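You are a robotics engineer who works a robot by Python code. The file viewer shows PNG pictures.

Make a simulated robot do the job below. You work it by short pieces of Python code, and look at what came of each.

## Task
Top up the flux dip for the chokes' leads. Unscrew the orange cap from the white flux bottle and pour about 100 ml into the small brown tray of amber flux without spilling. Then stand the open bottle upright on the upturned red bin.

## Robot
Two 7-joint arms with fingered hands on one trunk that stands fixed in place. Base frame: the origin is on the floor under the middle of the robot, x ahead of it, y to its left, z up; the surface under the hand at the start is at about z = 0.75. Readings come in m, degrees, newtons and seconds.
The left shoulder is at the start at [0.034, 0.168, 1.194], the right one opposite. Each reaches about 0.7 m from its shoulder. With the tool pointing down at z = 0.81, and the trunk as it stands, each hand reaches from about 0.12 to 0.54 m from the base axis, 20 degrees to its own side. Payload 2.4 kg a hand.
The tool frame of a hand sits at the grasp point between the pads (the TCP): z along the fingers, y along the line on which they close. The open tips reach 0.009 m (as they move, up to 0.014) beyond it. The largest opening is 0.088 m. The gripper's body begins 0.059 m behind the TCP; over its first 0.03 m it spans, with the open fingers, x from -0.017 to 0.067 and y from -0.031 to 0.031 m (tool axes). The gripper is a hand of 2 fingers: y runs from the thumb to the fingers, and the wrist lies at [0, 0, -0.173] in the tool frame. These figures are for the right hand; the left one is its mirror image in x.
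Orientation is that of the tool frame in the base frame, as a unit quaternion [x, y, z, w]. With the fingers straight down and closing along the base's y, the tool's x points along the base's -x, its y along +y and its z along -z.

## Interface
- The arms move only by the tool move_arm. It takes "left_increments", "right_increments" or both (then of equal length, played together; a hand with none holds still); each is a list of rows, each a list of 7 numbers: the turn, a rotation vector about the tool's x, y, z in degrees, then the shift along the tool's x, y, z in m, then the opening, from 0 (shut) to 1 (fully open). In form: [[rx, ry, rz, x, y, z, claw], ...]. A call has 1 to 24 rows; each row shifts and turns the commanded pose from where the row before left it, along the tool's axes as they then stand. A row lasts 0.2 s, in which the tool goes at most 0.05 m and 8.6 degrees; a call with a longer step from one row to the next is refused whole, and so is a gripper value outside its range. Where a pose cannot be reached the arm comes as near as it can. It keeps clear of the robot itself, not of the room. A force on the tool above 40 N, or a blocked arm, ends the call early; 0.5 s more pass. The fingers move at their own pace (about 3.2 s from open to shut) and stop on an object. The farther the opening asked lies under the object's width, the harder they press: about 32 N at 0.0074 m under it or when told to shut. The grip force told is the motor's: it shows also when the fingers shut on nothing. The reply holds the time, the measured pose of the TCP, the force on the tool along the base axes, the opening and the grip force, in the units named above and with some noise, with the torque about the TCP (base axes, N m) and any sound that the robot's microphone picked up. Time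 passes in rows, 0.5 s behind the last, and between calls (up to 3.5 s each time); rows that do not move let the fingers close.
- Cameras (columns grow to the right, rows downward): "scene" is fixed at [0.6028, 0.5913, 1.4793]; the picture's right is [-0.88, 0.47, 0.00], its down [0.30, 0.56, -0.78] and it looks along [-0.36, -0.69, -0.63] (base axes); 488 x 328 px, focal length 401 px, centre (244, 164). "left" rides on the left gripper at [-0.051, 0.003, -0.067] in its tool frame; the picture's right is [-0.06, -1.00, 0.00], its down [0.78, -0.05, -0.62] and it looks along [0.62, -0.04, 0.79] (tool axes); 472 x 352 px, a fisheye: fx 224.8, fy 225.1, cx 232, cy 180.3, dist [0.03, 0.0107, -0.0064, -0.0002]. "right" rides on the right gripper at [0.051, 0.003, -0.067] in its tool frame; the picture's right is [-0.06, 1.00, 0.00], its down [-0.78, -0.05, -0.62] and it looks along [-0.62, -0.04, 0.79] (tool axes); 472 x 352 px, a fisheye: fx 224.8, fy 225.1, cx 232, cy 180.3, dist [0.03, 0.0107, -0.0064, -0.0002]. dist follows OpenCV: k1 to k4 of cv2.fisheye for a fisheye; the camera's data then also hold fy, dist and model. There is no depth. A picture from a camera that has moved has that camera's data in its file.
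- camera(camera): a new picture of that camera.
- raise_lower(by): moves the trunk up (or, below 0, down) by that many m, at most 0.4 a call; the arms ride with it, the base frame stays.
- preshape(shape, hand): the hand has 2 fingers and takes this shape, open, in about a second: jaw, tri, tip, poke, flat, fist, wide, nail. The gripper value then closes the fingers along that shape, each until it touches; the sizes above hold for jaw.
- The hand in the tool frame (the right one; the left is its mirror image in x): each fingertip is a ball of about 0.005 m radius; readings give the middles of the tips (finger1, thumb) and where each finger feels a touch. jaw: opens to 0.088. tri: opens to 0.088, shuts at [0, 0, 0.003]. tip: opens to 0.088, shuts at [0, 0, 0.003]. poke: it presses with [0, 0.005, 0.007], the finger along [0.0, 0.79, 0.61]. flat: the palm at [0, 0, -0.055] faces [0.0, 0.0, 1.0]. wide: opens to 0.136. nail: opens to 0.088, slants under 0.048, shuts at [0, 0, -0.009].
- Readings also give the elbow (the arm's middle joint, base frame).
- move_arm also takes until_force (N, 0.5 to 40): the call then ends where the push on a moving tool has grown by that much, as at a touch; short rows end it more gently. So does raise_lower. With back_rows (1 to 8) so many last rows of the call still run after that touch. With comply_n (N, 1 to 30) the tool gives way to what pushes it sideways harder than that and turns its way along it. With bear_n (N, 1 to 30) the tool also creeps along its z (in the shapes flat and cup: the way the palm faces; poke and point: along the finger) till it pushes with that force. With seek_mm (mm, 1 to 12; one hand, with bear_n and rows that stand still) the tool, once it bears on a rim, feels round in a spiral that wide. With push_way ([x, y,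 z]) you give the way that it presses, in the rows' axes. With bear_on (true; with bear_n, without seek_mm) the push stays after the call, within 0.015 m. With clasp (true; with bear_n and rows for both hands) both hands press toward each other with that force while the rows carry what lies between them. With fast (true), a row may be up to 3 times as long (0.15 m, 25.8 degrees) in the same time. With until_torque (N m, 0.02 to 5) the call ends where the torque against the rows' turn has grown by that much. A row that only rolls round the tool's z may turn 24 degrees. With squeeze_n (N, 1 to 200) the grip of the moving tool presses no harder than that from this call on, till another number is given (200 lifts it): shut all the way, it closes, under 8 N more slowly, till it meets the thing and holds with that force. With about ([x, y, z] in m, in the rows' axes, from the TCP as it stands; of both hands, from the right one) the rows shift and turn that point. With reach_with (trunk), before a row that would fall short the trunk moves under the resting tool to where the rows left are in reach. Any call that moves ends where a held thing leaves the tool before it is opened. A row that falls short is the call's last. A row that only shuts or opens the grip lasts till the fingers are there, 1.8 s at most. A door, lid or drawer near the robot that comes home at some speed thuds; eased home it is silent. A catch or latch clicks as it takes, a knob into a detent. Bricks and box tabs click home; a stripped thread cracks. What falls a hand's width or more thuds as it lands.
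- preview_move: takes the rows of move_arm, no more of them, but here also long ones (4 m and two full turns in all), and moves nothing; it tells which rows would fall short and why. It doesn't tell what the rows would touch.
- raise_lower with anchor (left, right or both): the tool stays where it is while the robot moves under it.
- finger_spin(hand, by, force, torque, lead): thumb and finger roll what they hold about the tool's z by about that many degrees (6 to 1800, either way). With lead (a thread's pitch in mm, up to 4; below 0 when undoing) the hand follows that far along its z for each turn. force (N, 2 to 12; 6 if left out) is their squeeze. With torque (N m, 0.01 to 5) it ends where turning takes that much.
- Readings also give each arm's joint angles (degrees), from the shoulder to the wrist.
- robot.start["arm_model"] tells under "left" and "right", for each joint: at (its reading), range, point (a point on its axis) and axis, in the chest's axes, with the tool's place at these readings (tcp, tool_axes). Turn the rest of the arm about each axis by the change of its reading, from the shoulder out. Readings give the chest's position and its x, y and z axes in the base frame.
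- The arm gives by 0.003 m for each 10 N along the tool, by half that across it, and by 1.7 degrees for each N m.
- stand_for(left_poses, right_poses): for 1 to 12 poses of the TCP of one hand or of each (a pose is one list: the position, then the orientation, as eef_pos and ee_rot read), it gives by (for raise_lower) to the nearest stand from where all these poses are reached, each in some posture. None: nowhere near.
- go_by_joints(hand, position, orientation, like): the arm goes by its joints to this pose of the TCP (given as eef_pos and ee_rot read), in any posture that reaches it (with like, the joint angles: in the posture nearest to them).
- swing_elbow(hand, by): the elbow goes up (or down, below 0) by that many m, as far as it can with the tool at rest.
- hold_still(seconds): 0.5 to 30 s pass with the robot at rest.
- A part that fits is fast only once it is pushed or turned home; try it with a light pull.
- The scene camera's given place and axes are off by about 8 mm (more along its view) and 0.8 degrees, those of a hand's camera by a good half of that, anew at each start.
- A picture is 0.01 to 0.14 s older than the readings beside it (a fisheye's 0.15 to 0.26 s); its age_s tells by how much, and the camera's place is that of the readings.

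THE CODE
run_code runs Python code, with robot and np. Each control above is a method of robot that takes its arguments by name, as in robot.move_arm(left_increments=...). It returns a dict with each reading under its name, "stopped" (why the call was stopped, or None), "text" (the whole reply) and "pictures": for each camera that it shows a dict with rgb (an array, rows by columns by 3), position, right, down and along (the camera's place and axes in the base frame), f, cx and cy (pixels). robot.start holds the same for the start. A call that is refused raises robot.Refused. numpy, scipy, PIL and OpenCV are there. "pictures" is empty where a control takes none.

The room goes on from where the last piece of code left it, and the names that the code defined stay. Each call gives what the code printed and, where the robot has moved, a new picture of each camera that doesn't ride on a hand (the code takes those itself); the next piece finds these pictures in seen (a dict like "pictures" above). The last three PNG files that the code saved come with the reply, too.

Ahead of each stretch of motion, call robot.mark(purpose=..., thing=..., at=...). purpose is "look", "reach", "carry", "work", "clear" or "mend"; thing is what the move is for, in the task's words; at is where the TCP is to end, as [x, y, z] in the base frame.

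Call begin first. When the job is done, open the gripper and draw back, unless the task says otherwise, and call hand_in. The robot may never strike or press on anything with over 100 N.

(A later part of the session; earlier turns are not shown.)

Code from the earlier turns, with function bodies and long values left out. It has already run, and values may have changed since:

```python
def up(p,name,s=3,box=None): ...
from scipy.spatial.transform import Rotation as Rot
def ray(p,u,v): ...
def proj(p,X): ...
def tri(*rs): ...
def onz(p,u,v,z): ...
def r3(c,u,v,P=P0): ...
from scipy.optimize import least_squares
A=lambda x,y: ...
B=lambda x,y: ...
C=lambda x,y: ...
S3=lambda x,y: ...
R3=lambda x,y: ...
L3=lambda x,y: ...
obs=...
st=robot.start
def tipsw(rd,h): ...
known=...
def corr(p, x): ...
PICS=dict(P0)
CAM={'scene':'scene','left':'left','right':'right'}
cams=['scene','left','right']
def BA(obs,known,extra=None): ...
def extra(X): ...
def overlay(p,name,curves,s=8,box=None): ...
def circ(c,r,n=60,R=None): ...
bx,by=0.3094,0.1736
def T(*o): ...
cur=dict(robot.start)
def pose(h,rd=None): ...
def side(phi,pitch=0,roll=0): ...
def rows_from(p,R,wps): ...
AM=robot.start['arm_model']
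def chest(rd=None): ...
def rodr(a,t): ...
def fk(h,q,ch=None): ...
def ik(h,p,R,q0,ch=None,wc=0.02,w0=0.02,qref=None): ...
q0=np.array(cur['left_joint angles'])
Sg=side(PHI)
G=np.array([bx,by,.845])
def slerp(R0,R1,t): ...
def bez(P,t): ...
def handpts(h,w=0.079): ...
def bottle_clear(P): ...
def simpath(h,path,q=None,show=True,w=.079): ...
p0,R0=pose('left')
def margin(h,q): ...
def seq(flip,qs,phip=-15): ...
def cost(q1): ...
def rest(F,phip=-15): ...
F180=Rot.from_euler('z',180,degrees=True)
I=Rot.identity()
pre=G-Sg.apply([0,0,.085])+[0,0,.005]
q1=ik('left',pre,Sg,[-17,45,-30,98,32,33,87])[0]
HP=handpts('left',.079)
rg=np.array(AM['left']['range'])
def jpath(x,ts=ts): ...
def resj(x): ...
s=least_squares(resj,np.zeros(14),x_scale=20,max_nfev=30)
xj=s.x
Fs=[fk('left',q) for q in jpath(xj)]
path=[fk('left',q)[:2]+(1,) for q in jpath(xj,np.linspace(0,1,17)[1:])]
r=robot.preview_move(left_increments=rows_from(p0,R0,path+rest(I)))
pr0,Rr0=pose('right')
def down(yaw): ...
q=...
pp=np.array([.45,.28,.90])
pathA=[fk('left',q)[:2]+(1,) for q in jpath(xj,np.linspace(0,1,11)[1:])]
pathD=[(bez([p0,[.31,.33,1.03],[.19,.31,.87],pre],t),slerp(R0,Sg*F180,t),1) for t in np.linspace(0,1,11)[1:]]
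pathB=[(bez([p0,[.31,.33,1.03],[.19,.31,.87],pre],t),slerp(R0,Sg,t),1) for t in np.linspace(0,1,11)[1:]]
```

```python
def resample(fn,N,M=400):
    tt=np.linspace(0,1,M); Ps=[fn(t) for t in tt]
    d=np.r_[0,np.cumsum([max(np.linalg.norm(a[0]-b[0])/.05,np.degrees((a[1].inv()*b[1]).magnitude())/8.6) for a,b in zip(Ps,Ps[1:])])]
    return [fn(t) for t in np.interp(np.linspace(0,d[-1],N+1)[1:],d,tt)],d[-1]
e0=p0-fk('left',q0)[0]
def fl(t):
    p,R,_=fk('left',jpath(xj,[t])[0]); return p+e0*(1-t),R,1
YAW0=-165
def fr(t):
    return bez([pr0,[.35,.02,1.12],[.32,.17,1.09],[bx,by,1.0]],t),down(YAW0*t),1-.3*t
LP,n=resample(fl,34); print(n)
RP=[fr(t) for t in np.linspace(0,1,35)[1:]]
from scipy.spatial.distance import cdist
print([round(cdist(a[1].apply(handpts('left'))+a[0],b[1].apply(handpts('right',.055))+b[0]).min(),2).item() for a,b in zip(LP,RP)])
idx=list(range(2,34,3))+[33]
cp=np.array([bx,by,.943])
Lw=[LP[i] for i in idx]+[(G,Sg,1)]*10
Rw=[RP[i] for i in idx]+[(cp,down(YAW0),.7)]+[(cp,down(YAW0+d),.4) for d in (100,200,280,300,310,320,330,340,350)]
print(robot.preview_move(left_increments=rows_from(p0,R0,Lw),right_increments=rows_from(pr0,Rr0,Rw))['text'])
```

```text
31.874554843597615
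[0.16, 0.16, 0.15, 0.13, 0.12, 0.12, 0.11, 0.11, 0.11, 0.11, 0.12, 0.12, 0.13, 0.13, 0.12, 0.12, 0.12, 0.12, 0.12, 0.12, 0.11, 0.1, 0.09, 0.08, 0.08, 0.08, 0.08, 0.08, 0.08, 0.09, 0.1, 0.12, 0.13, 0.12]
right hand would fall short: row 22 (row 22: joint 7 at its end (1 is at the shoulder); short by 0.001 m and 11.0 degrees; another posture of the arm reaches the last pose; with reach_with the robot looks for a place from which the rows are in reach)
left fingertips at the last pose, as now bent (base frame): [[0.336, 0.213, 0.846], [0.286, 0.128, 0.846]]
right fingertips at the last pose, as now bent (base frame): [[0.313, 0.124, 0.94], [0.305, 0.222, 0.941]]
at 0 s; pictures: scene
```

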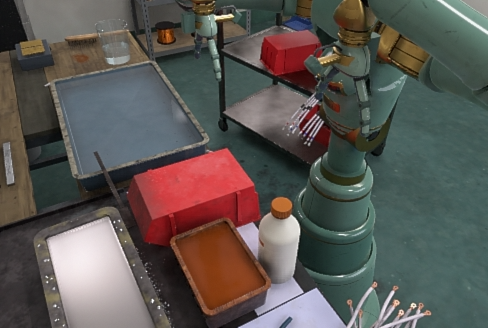

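```python
CMD={'left':[p0.copy(),R0,1.],'right':[pr0.copy(),Rr0,1.]}
LOG=[]
def upd(r):
    for k,v in r.items():
        if k not in('pictures',): cur[k]=v
    LOG.append({k:v for k,v in r.items() if k!='pictures'})
    return r
def brief(r,hs=('left','right')):
    print('t',r.get('time'),'stopped',r['stopped'],{k:v for k,v in r.items() if 'sound' in k or 'heard' in k or 'short' in k})
    for h in hs:
        p,R=pose(h)
        print(' ',h,np.round(p,4).tolist(),'err mm',((p-CMD[h][0])*1000).round(1),'deg',np.degrees((R*CMD[h][1].inv()).as_rotvec()).round(1),'F',cur[h+'_wrist_force'],'T',cur[h+'_wrist_torque'],'w',cur[h+'_width'],cur[h+'_grasp_force'],'q',cur[h+'_joint angles'])
def mv(left=None,right=None,quiet=False,**kw):
    a={}
    for h,w in(('left',left),('right',right)):
        if w: a[h+'_increments']=rows_from(CMD[h][0],CMD[h][1],w)
    r=upd(robot.move_arm(**a,**kw))
    for h,w in(('left',left),('right',right)):
        if w:
            CMD[h]=[np.array(w[-1][0],float),w[-1][1],w[-1][2]]
            if r['stopped']: CMD[h][:2]=pose(h)
    if not quiet or r['stopped']: brief(r)
    return r
def cam(c):
    p=robot.camera(camera=c)['pictures'][c]; return p
robot.mark(purpose='reach',thing='white flux bottle and its orange cap',at=G.tolist())
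r=upd(robot.preshape(shape='wide',hand='left')); print(r['text'])
r=mv(LP[:17],RP[:17])
ok=not r['stopped'] and all(np.linalg.norm(pose(h)[0]-CMD[h][0])<.008 and (pose(h)[1].inv()*CMD[h][1]).magnitude()<.06 for h in CMD)
if ok:
    r=mv(LP[17:],RP[17:])
print(r['text'])
P1={c:cam(c) for c in cams}
for c in cams: up(P1[c],c+'.png')
```

```text
time: 0.9
left_eef_pos: [0.2854, 0.2522, 1.1914]
left_ee_rot: [-0.001, 1.0, -0.001, -0.001]
left_wrist_force: [-0.3, 1.5, -0.5]
left_wrist_torque: [0.0, 0.0, 0.02]
left_width: 0.1358
left_grasp_force: 0.0
left_shape: wide
left_fingertips: [[-0.0003, 0.0717, -0.0119], [0.0, -0.0731, -0.0138]]
left_joint angles: [119.9, 71.2, -80.7, 118.5, -64.0, 115.3, -36.1]
left_elbow: [0.1324, 0.4136, 1.2483]
right_eef_pos: [0.3538, -0.0439, 1.1434]
right_ee_rot: [-0.001, 1.0, -0.001, -0.001]
right_wrist_force: [1.5, 0.1, 0.2]
right_wrist_torque: [-0.01, -0.03, -0.01]
right_width: 0.0881
right_grasp_force: 0.1
right_shape: jaw
right_fingertips: [[0.0004, 0.0488, 0.0046], [0.0001, -0.0496, 0.0034]]
right_joint angles: [93.5, 25.5, -64.0, 104.6, 97.4, -115.3, -9.2]
right_elbow: [0.2887, -0.2633, 1.2092]
trunk travel left (down, up): [-0.424, 0.426]
chest position: [0.0175, 0.0011, 1.1947]
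chest axes: [[0.9984, 0.0, -0.0571], [0.0, 1.0, -0.001], [0.0571, 0.001, 0.9984]]
t 5.5 stopped None {}
  left [0.2213, 0.2271, 1.0558] err mm [-0.8  0.5 -0.5] deg [ 0.   0.1 -0.1] F [-0.1, -0.1, 0.5] T [0.02, -0.01, 0.01] w 0.1358 0.0 q [82.5, 71.2, -116.0, 95.0, -4.3, 110.8, 20.4]
  right [0.3338, 0.087, 1.0979] err mm [-0.4 -0.5  1.3] deg [0.2 0.2 0.4] F [0.1, 0.5, 0.9] T [0.01, -0.02, 0.01] w 0.0754 0.1 q [105.6, 5.1, -87.5, 93.4, 102.7, -92.6, 81.2]
t 9.4 stopped None {}
  left [0.2348, 0.2155, 0.8515] err mm [-1.  -0.6  1.5] deg [-0.1 -0.1  0.1] F [-0.2, -0.2, 0.1] T [-0.01, -0.01, 0.03] w 0.1358 0.0 q [35.7, 66.8, -121.2, 101.8, 75.8, 77.9, 60.7]
  right [0.3081, 0.1728, 1.0017] err mm [-1.3 -0.8  1.7] deg [ 0.1  0.  -0.1] F [-0.2, 0.2, 0.0] T [0.01, -0.01, -0.02] w 0.0588 0.0 q [100.4, -14.0, -101.4, 80.0, 99.4, -78.1, 167.4]
time: 9.4
left_eef_pos: [0.2348, 0.2155, 0.8515]
left_ee_rot: [0.182, 0.682, -0.183, 0.684]
left_wrist_force: [-0.2, -0.2, 0.1]
left_wrist_torque: [-0.01, -0.01, 0.03]
left_width: 0.1358
left_grasp_force: 0.0
left_shape: wide
left_fingertips: [[-0.0003, 0.0717, -0.0119], [0.0, -0.0731, -0.0138]]
left_joint angles: [35.7, 66.8, -121.2, 101.8, 75.8, 77.9, 60.7]
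left_elbow: [0.0903, 0.4074, 1.0802]
right_eef_pos: [0.3081, 0.1728, 1.0017]
right_ee_rot: [0.992, 0.13, 0.0, -0.001]
right_wrist_force: [-0.2, 0.2, 0.0]
right_wrist_torque: [0.01, -0.01, -0.02]
right_width: 0.0588
right_grasp_force: 0.0
right_shape: jaw
right_fingertips: [[-0.0001, 0.0361, 0.0033], [-0.0002, -0.0365, 0.0031]]
right_joint angles: [100.4, -14.0, -101.4, 80.0, 99.4, -78.1, 167.4]
right_elbow: [0.2894, -0.076, 1.2215]
left joints allow a turn about the tool's z of: [230.0, -110.0]
right joints allow a turn about the tool's z of: [0.0, -340.0]
trunk travel left (down, up): [-0.424, 0.426]
chest position: [0.0174, 0.0022, 1.196]
chest axes: [[0.9984, -0.0001, -0.0565], [0.0, 1.0, -0.0019], [0.0565, 0.0019, 0.9984]]
at 9 s; pictures: scene, scene.png, left.png, right.png
```

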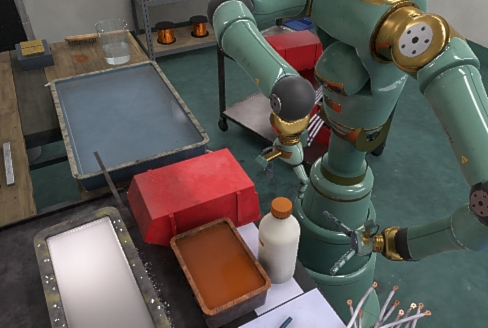

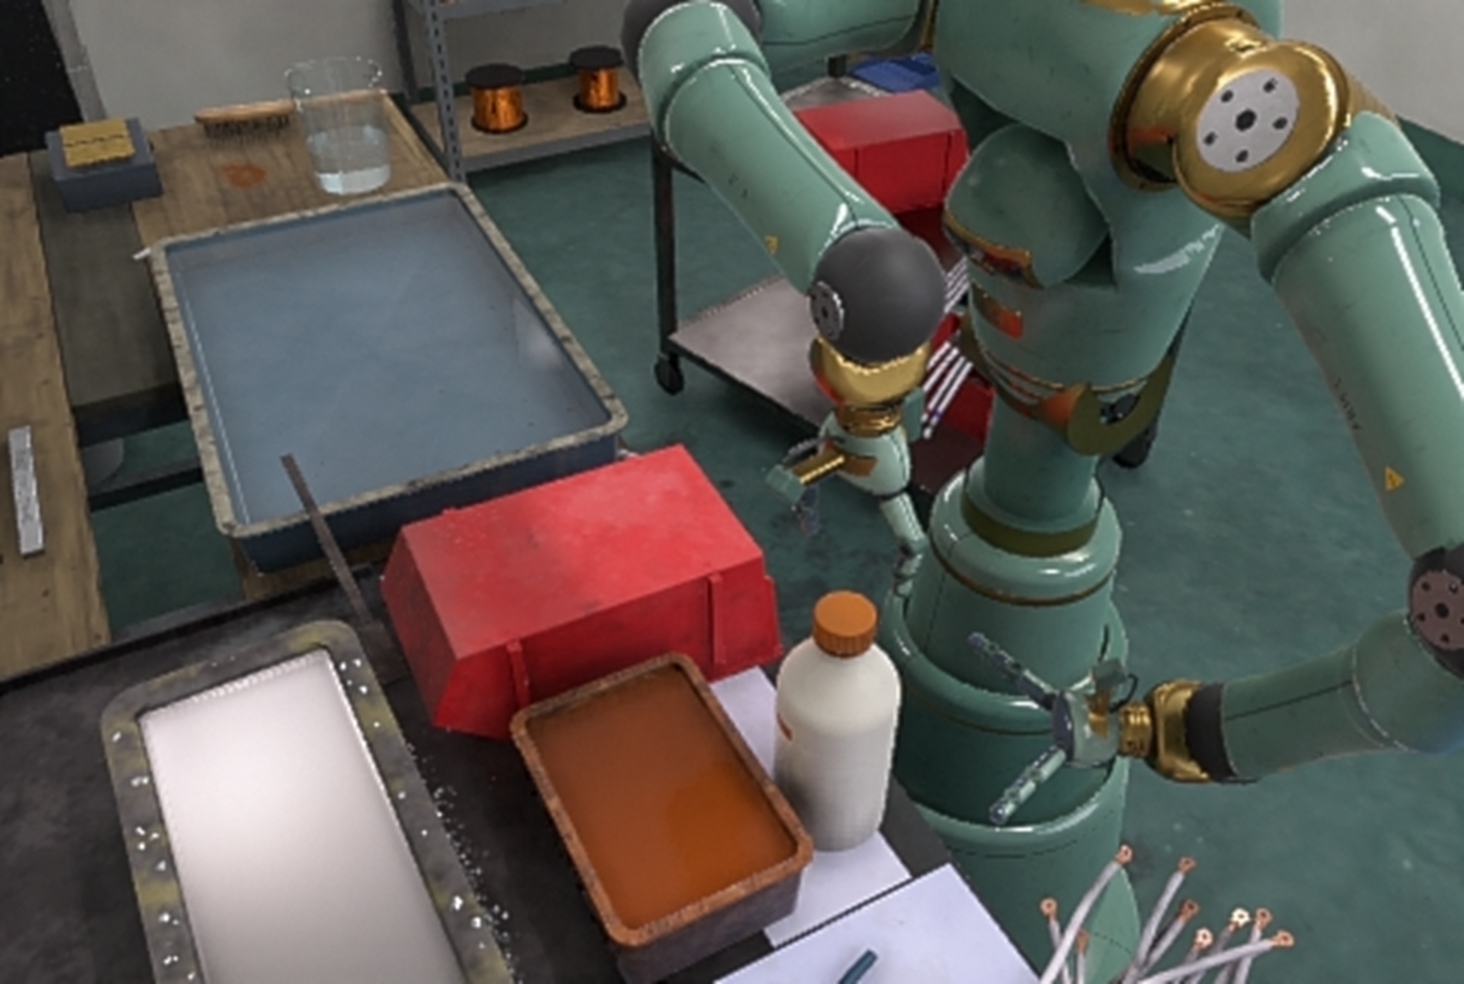

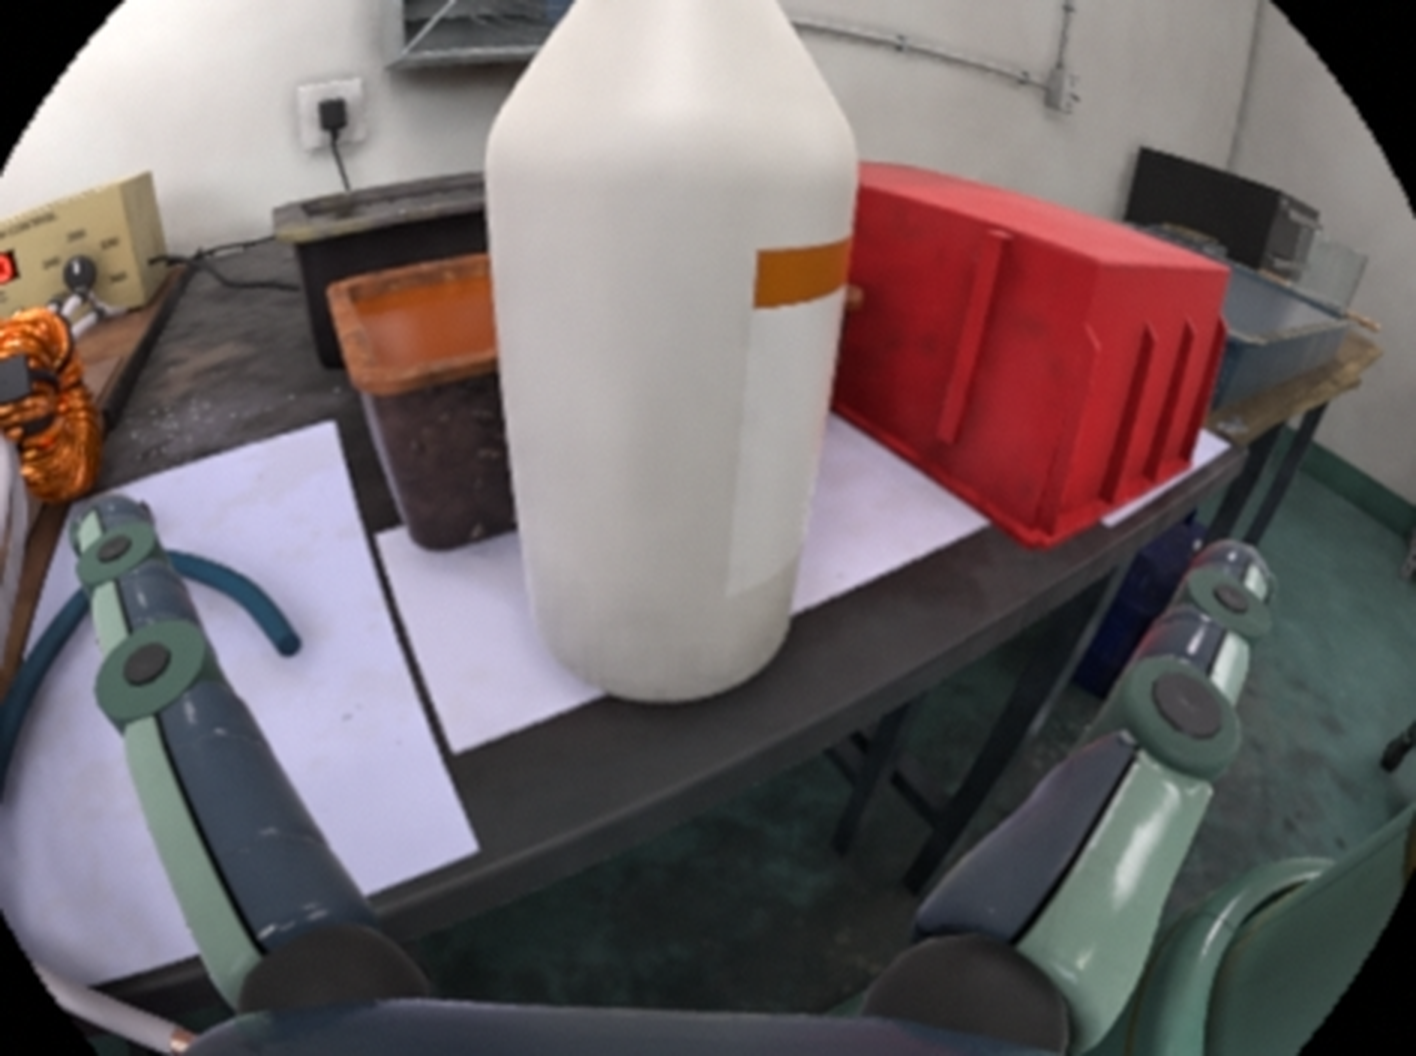

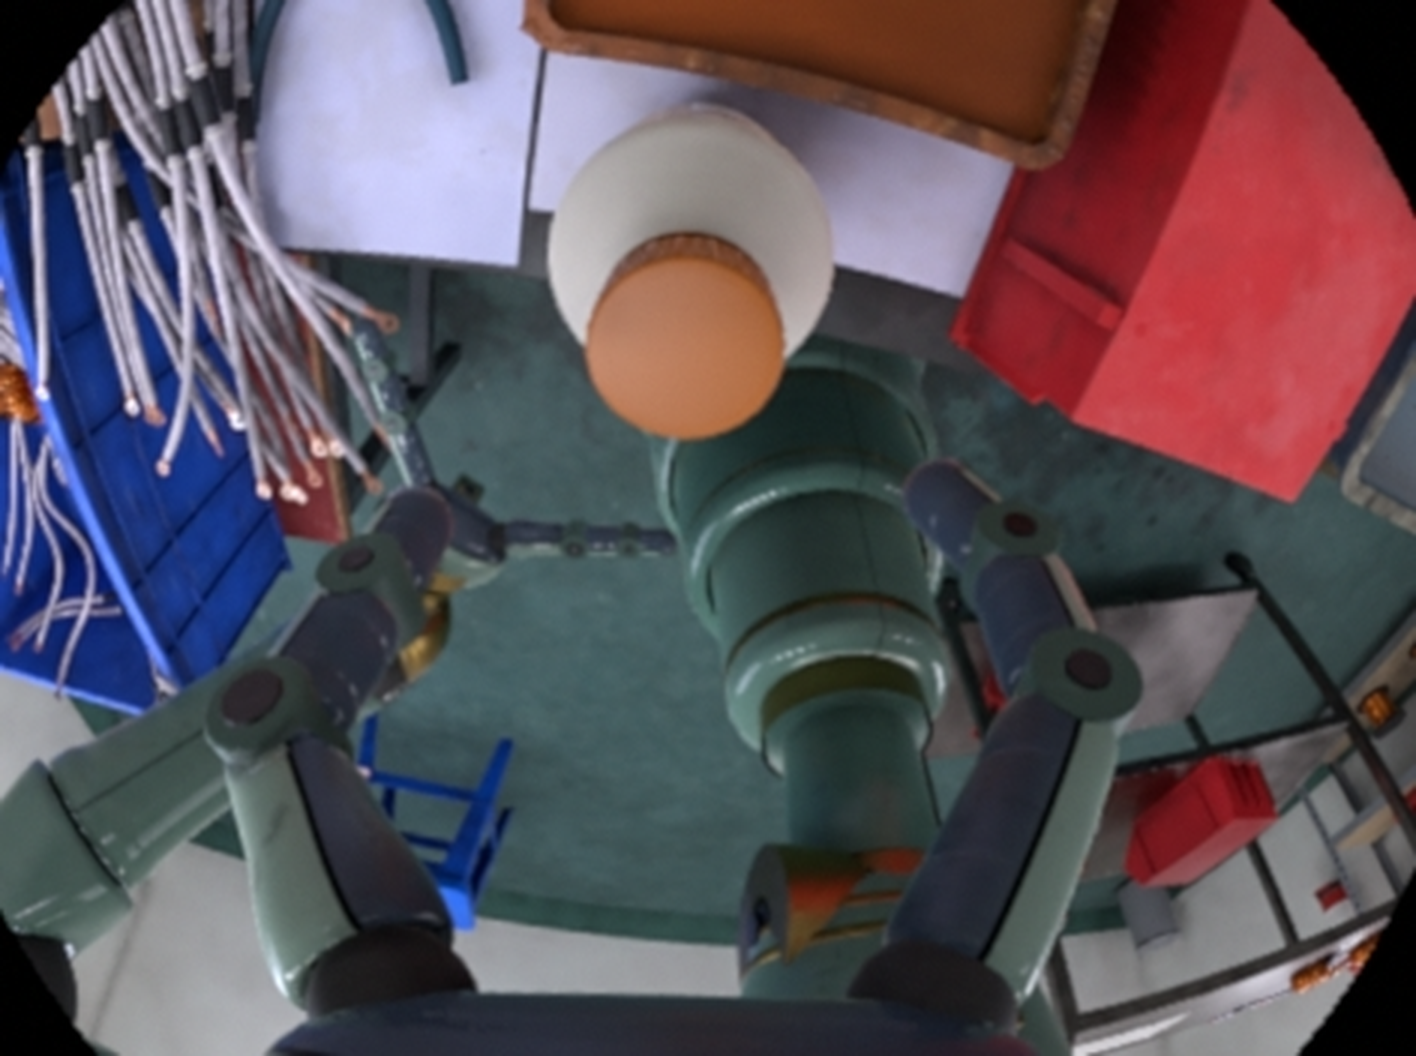

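```python
for c in('left','right'): PICS[c+'1']=P1[c]; CAM[c+'1']=c
L1=lambda x,y:('left1',x/3-.5,y/3-.5); R1=lambda x,y:('right1',x/3-.5,y/3-.5)
obs['cap'].append(R1(685,348))
obs['bin_nl']+=[L1(1098,263),R1(1074,420)]
obs['bin_nr']+=[L1(1229,267),R1(1292,501)]
obs['pap2']+=[L1(480,851),R1(518,265)]
obs['pap1']+=[L1(454,753),R1(529,210)]
obs['plier']+=[L1(288,645),R1(459,81)]
obs['binfoot']+=[L1(1035,549),R1(949,338)]
obs['rib1']+=[L1(1000,234),R1(1112,319)]
obs['tr_nl']+=[L1(366,383),R1(533,34)]
obs['tr_nr']+=[R1(1050,162)]
obs['tr_fl']+=[L1(332,284)]
obs['lead1']=[L3(595,228),S3(1048,907),R1(387,322)]
obs['lead2']=[L3(578,358),S3(1186,864),R1(372,483)]
CX,X,Q=BA(obs,known,extra)
bx,by,zc=X['cap']
cv=[circ([bx,by,z],r,90) for z,r in[(zc,0.019),(zc-.019,0.019),(0.885,0.04),(0.755,0.04),(0.86,0.04),(.92,.022)]]
overlay(Q['right1'],'b.png',cv,9,(170,25,290,155))
overlay(Q['left1'],'c.png',cv,5,(100,0,310,245))
print(X['cap'].tolist())
```

```text
scene [-1.31   0.035 -0.776] [-0.008  0.001 -0.015]
left [-0.381  0.025  0.379] [0.006 0.005 0.003]
right [-0.462 -0.015 -0.537] [ 0.004 -0.001 -0.001]
cap [0.309 0.172 0.949] [[-0.2, 0.4], [0.3, 0.3], [-0.3, 0.7], [0.2, 0.0]]
bin_nl [0.283 0.02  0.86 ] [[-0.2, -0.2], [0.6, 0.5], [-0.0, 0.2], [3.0, 0.0], [-0.0, -0.8]]
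bin_nr [ 0.282 -0.127  0.862] [[-1.0, -0.1], [0.2, -0.6], [-0.5, -0.9], [2.2, 0.5], [0.6, -0.5]]
bin_fl [0.52  0.018 0.86 ] [[0.6, 0.0], [-0.1, 0.6]]
bin_fr [ 0.516 -0.134  0.86 ] [[0.2, -0.3], [0.1, 0.2]]
tr_nr [0.366 0.049 0.818] [[-0.3, 0.3], [-0.1, 0.5], [-0.7, 0.1], [0.1, 0.5]]
tr_nl [0.364 0.24  0.818] [[-0.1, 0.9], [-0.1, 0.2], [-0.2, -0.0], [1.1, -0.3], [-0.7, 0.2]]
tr_fl [0.496 0.244 0.818] [[0.5, 1.8], [-0.9, -0.4], [0.1, -2.0]]
tr_fr [0.498 0.051 0.818] [[-0.2, 0.0], [0.0, -0.3]]
pap2 [0.255 0.25  0.746] [[-0.5, -0.2], [0.0, -0.0], [-0.2, 0.1], [0.3, 0.2]]
pap1 [0.285 0.247 0.747] [[0.2, -0.5], [0.2, 0.2], [-0.3, 0.1], [0.4, -0.5]]
plier [0.342 0.287 0.751] [[0.2, 0.6], [0.1, 0.6], [0.0, -0.2], [0.2, -0.0]]
binfoot [0.267 0.031 0.752] [[-0.1, -1.0], [-0.5, -0.2], [-0.2, 0.1], [0.1, 0.1]]
rib1 [0.325 0.024 0.858] [[-0.3, 0.0], [-0.2, -0.0], [-1.6, 0.3], [2.3, -0.4], [-0.1, -1.5]]
rib2 [0.48  0.022 0.86 ] [[0.4, 0.1], [-0.2, 0.3]]
bigtray_n [ 0.282 -0.244  0.815] [[0.3, -1.2], [-0.2, -0.0], [-0.9, -1.4]]
bigtray_f [ 0.641 -0.246  0.815] [[-0.1, -0.1], [0.1, -0.1]]
lead1 [0.222 0.315 0.759] [[0.7, 0.1], [0.3, 0.0], [-0.2, -0.2]]
lead2 [0.115 0.331 0.756] [[0.2, -0.1], [-0.1, 0.3], [-0.1, 0.3]]
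scene [0.569 0.359]
scene [0.332 0.082]
scene [-1.144 -0.674]
scene [-0.015 -0.487]
left [-2.067  1.202]
left [-5.454  2.756]
right [-2.747  0.624]
right [-1.798  0.71 ]
[0.30936939693118387, 0.1723957072698624, 0.9490151995906281]
at 9 s; pictures: b.png, c.png
```

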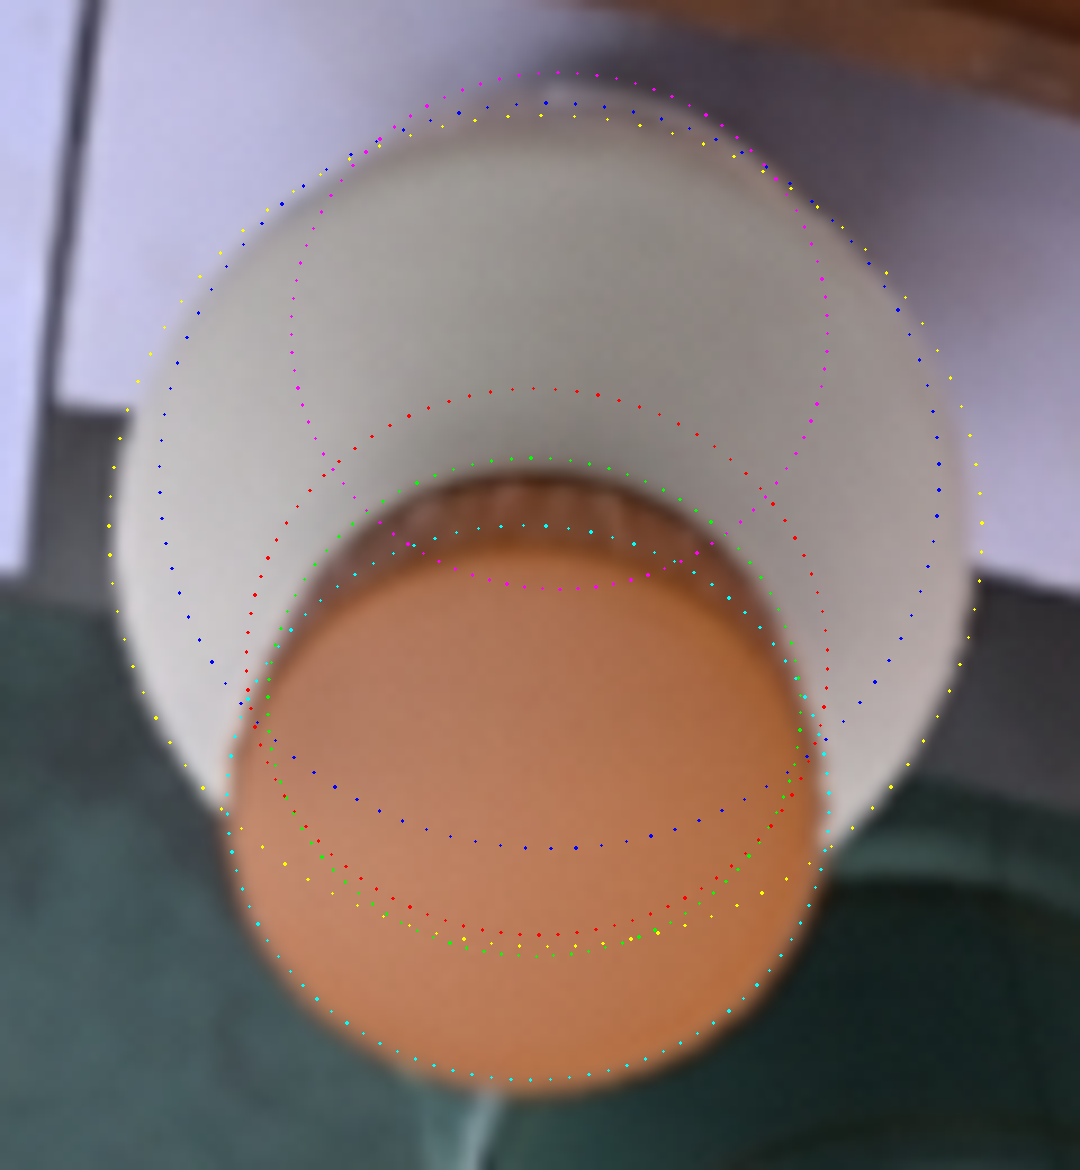

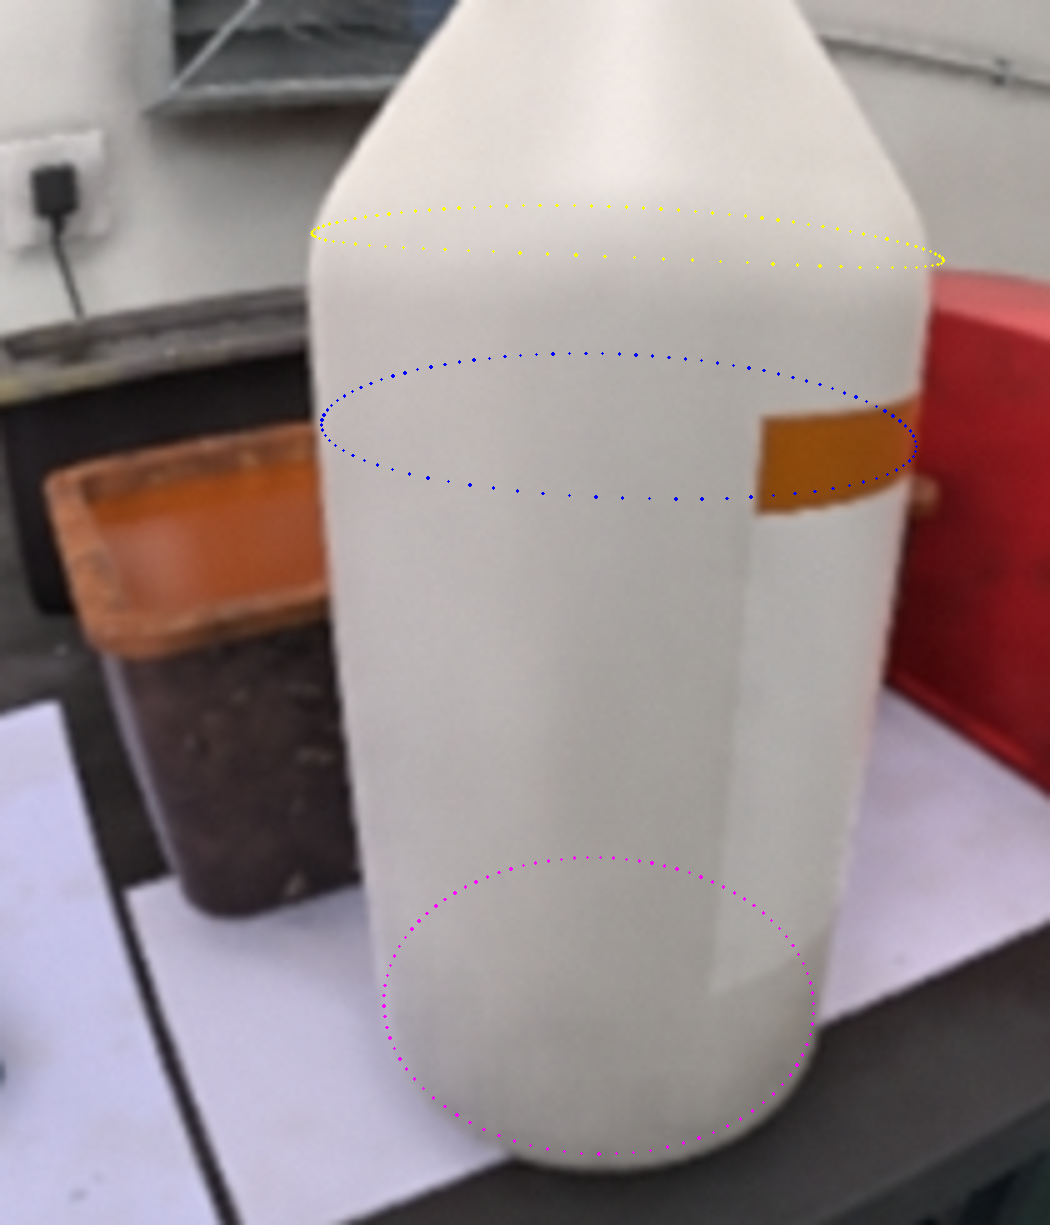

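```python
def intool(p,rd,h,u,v,x):
    o,d=ray(p,u,v); P,R=pose(h,rd); o=R.inv().apply(o-P); d=R.inv().apply(d); return (o+d*(x-o[0])/d[0])*1000
for u,v in[(220,630),(253,495),(1095,660),(1077,521)]: print('L',intool(Q['left'],st,'left',u/3-.5,v/3-.5,-.007))
for u,v in[(283,683),(301,560),(1072,665),(1058,524)]: print('R',intool(Q['right'],st,'right',u/3-.5,v/3-.5,.007))
for u,v in[(250,697),(355,558),(1088,668),(1020,523)]: print('R59',intool(Q['right1'],cur,'right',u/3-.5,v/3-.5,.007))
for u,v in[(345,720),(400,830),(455,915),(895,930),(950,800),(1010,690)]: print('R inner',intool(Q['right'],st,'right',u/3-.5,v/3-.5,.0))
```

```text
L [ -7.     37.295 -32.691]
L [ -7.     45.071 -12.284]
L [ -7.    -40.642 -32.239]
L [ -7.    -49.042 -10.904]
R [  7.    -36.572 -31.626]
R [  7.   -44.05 -12.37]
R [  7.     38.321 -31.932]
R [  7.     45.565 -11.299]
R59 [  7.    -38.371 -34.066]
R59 [  7.    -34.696 -13.775]
R59 [  7.     37.952 -32.867]
R59 [  7.     38.9   -12.131]
R inner [  0.    -32.85  -30.563]
R inner [  0.    -22.463 -42.58 ]
R inner [  0.    -15.402 -50.019]
R inner [  0.     19.174 -51.269]
R inner [  0.     25.873 -40.17 ]
R inner [  0.     35.077 -28.7  ]
at 9 s; pictures: none, as the robot has not moved
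```

```python
bx,by=.3087,.1728
G=np.array([bx,by,.838])+Sg.apply([0,0,.007])
robot.mark(purpose='reach',thing='white flux bottle',at=G.tolist())
r=upd(robot.hold_still(seconds=2)); print(r['text']); TARE=dict(r)
Gc=G+[.0008,.0005,-.0012]
a=CMD['left'][0]
w=[(a+(Gc-a)*t,Sg,g) for t,g in zip([.15,.35,.55,.72,.86,.95,1],[1,.95,.9,.85,.8,.76,.72])]
r=mv(w)
if not r['stopped'] and np.linalg.norm(cur['left_wrist_force'])<3:
    r=mv([(Gc,Sg,.6),(Gc,Sg,.3)]); print(r['text'])
P2={c:cam(c) for c in cams}
for c in cams: up(P2[c],c+'.png')
```

```text
time: 11.4
left_eef_pos: [0.2335, 0.2157, 0.8501]
left_ee_rot: [0.182, 0.683, -0.184, 0.683]
left_wrist_force: [0.6, -0.6, -0.4]
left_mean force: [-0.26, 0.11, -0.1]
left_wrist_torque: [0.02, 0.01, 0.01]
left_width: 0.1358
left_grasp_force: 0.0
left_shape: wide
left_fingertips: [[-0.0003, 0.0717, -0.0119], [0.0, -0.0731, -0.0138]]
left_joint angles: [35.7, 66.9, -121.2, 101.9, 75.8, 78.0, 60.8]
left_elbow: [0.0892, 0.4075, 1.0787]
right_eef_pos: [0.308, 0.1729, 1.0018]
right_ee_rot: [0.991, 0.131, -0.001, -0.001]
right_wrist_force: [0.0, -0.8, 0.1]
right_mean force: [-0.04, 0.16, -0.01]
right_wrist_torque: [-0.01, -0.03, 0.0]
right_width: 0.0588
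right_grasp_force: 0.1
right_shape: jaw
right_fingertips: [[-0.0001, 0.0361, 0.0033], [-0.0002, -0.0365, 0.0031]]
right_joint angles: [100.4, -14.1, -101.5, 79.9, 99.4, -78.2, 167.3]
right_elbow: [0.2894, -0.076, 1.2215]
trunk travel left (down, up): [-0.424, 0.426]
chest position: [0.0174, 0.0024, 1.196]
chest axes: [[0.9984, -0.0001, -0.0564], [0.0, 1.0, -0.0021], [0.0564, 0.0021, 0.9984]]
t 13.3 stopped None {}
  left [0.3143, 0.1695, 0.837] err mm [-1.3 -0.3  0.2] deg [-0.2 -0.1  0. ] F [0.4, -0.2, 0.7] T [0.02, 0.0, 0.04] w 0.1186 0.1 q [40.2, 56.7, -113.9, 96.1, 84.2, 67.7, 60.3]
  right [0.308, 0.1729, 1.0018] err mm [-1.4 -0.7  1.8] deg [0.1 0.1 0.1] F [0.7, -0.3, -0.1] T [-0.01, 0.0, 0.0] w 0.0588 0.0 q [100.4, -14.1, -101.4, 79.9, 99.4, -78.2, 167.4]
t 15.0 stopped None {}
  left [0.3123, 0.1689, 0.8375] err mm [-3.3 -0.9  0.7] deg [-0.2  0.  -0.2] F [-2.2, -1.4, 1.0] T [-0.03, 0.03, 0.05] w 0.1107 15.4 q [40.2, 56.8, -113.9, 96.2, 84.2, 67.6, 60.3]
  right [0.308, 0.1728, 1.0018] err mm [-1.4 -0.8  1.8] deg [0.1 0.1 0.1] F [1.1, 0.2, -0.4] T [-0.02, 0.0, 0.0] w 0.0588 0.0 q [100.4, -14.1, -101.5, 79.8, 99.4, -78.2, 167.3]
time: 15.0
left_eef_pos: [0.3123, 0.1689, 0.8375]
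left_ee_rot: [0.183, 0.683, -0.185, 0.683]
left_wrist_force: [-2.2, -1.4, 1.0]
left_mean force: [-0.84, -0.25, 0.23]
left_wrist_torque: [-0.03, 0.03, 0.05]
left_width: 0.1107
left_grasp_force: 15.4
left_shape: wide
left_fingertips: [[-0.0002, 0.0566, 0.001], [0.0, -0.0391, 0.0061]]
left_touch: [[0.0004, 0.0362, -0.0241], [-0.0007, -0.0363, 0.0003]]
left_joint angles: [40.2, 56.8, -113.9, 96.2, 84.2, 67.6, 60.3]
left_elbow: [0.1267, 0.3785, 1.0542]
right_eef_pos: [0.308, 0.1728, 1.0018]
right_ee_rot: [0.991, 0.131, -0.001, -0.001]
right_wrist_force: [1.1, 0.2, -0.4]
right_mean force: [0.09, 0.08, 0.02]
right_wrist_torque: [-0.02, 0.0, 0.0]
right_width: 0.0588
right_grasp_force: 0.0
right_shape: jaw
right_fingertips: [[-0.0001, 0.0361, 0.0033], [-0.0002, -0.0365, 0.0031]]
right_joint angles: [100.4, -14.1, -101.5, 79.8, 99.4, -78.2, 167.3]
right_elbow: [0.2894, -0.076, 1.2215]
left joints allow a turn about the tool's z of: [230.0, -110.0]
trunk travel left (down, up): [-0.424, 0.426]
chest position: [0.0173, 0.002, 1.196]
chest axes: [[0.9984, -0.0001, -0.0564], [0.0, 1.0, -0.0017], [0.0564, 0.0017, 0.9984]]
at 15 s; pictures: scene, scene.png, left.png, right.png
```

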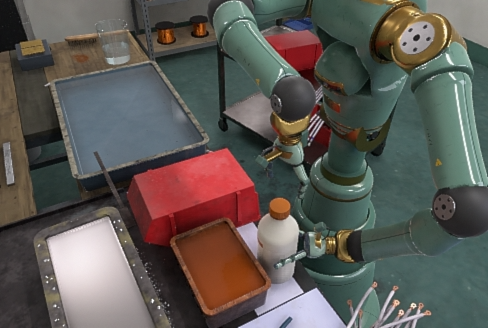

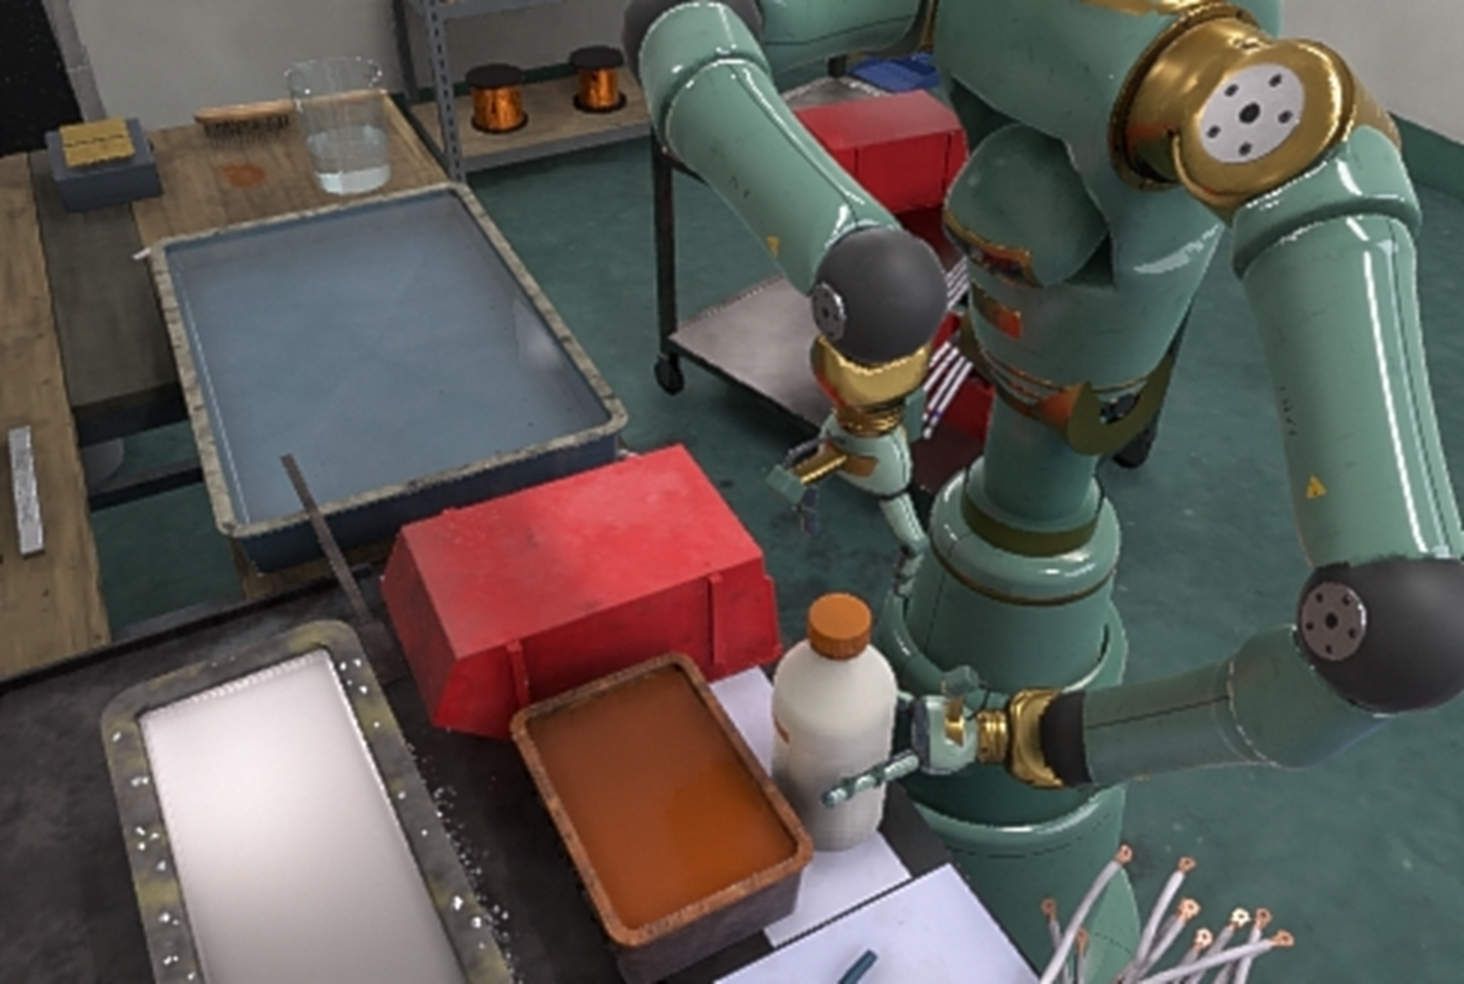

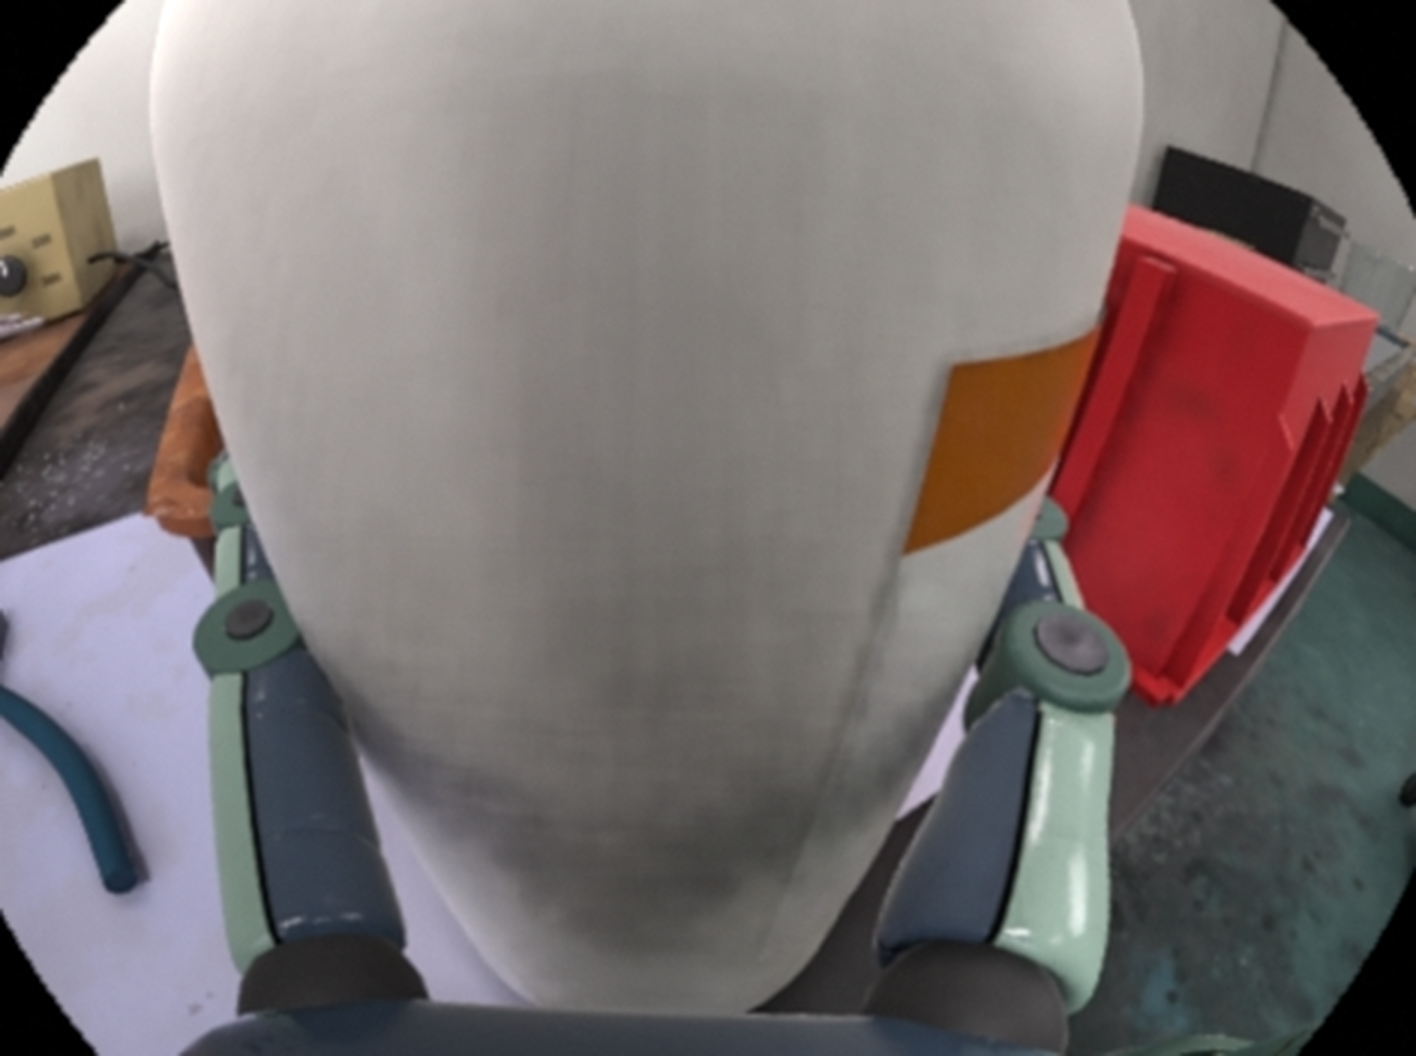

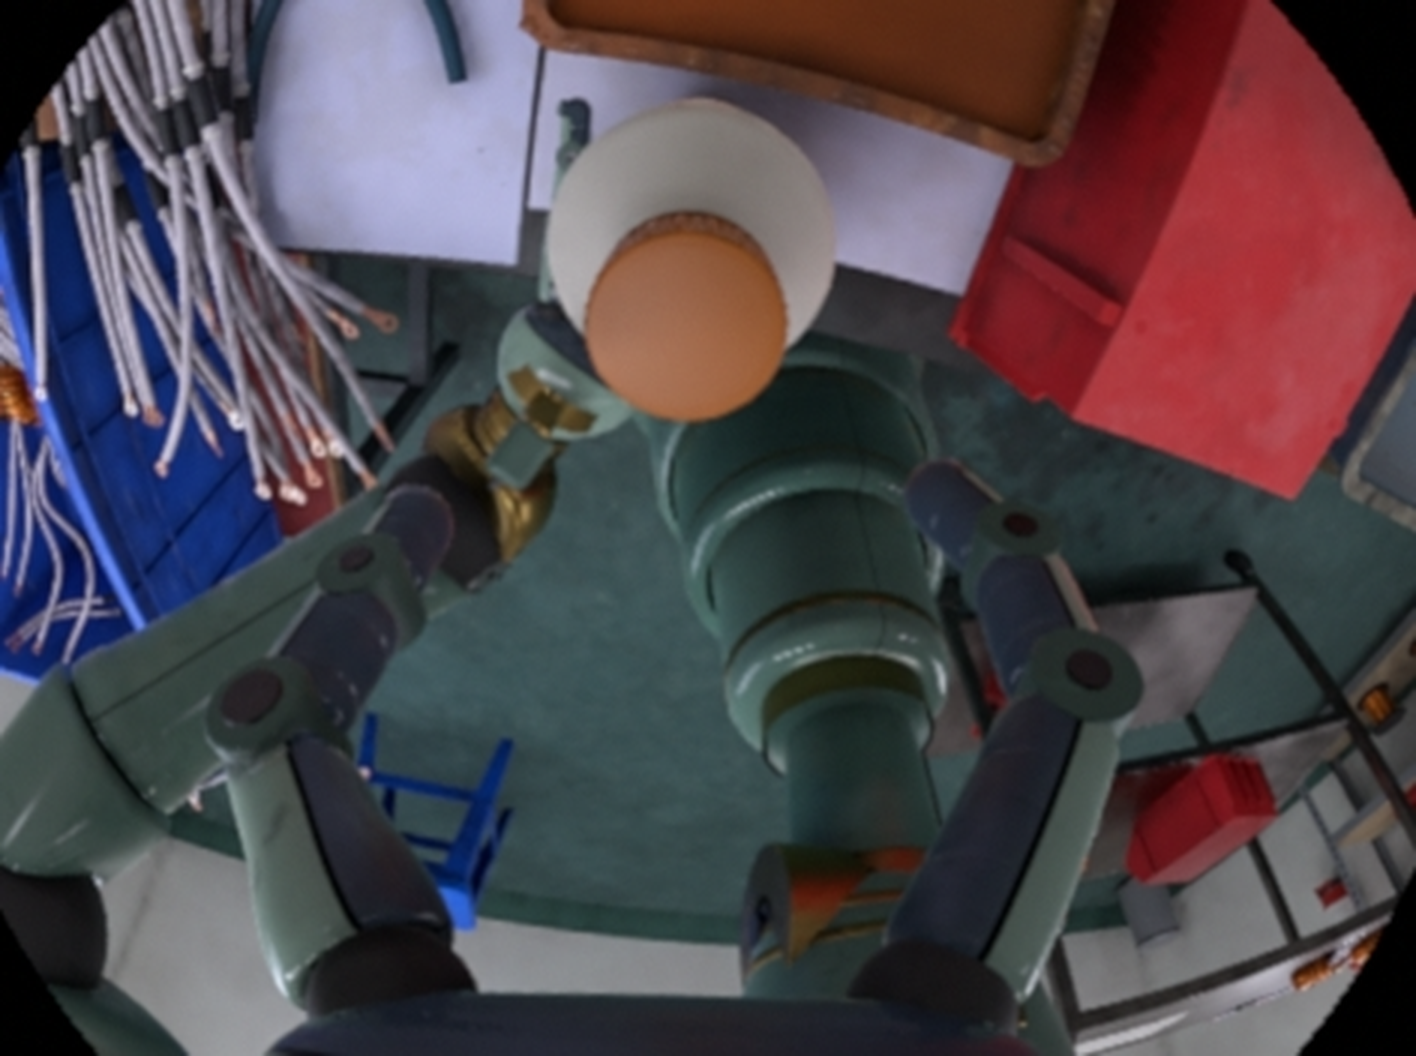

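```python
r=upd(robot.hold_still(seconds=1)); print('\n'.join(l for l in r['text'].split('\n') if not l.startswith('right')))
def C_(c): return corr(cam(c),CX[c])
P3={c:C_(c) for c in cams}
up(P3['left'],'left.png'); up(P3['right'],'right.png',8,(150,10,310,170)); up(P3['scene'],'scene.png',10,(240,180,350,300))
```

```text
time: 16.0
left_eef_pos: [0.3156, 0.1697, 0.837]
left_ee_rot: [0.182, 0.682, -0.185, 0.684]
left_wrist_force: [0.9, -0.9, -0.2]
left_mean force: [-0.6, -0.62, 0.35]
left_wrist_torque: [0.0, 0.01, 0.0]
left_width: 0.072
left_grasp_force: 22.9
left_shape: wide
left_fingertips: [[0.0, 0.049, 0.0015], [0.0, -0.0328, 0.0037]]
left_touch: [[0.0007, 0.0465, -0.0095], [-0.0001, -0.0319, -0.0023]]
left_joint angles: [40.2, 56.7, -113.9, 96.1, 84.2, 67.7, 60.3]
left_elbow: [0.1267, 0.3785, 1.0542]
trunk travel left (down, up): [-0.424, 0.426]
chest position: [0.0179, 0.002, 1.196]
chest axes: [[0.9984, -0.0002, -0.0569], [0.0001, 1.0, -0.0018], [0.0569, 0.0017, 0.9984]]
at 16 s; pictures: scene, left.png, right.png, scene.png
```

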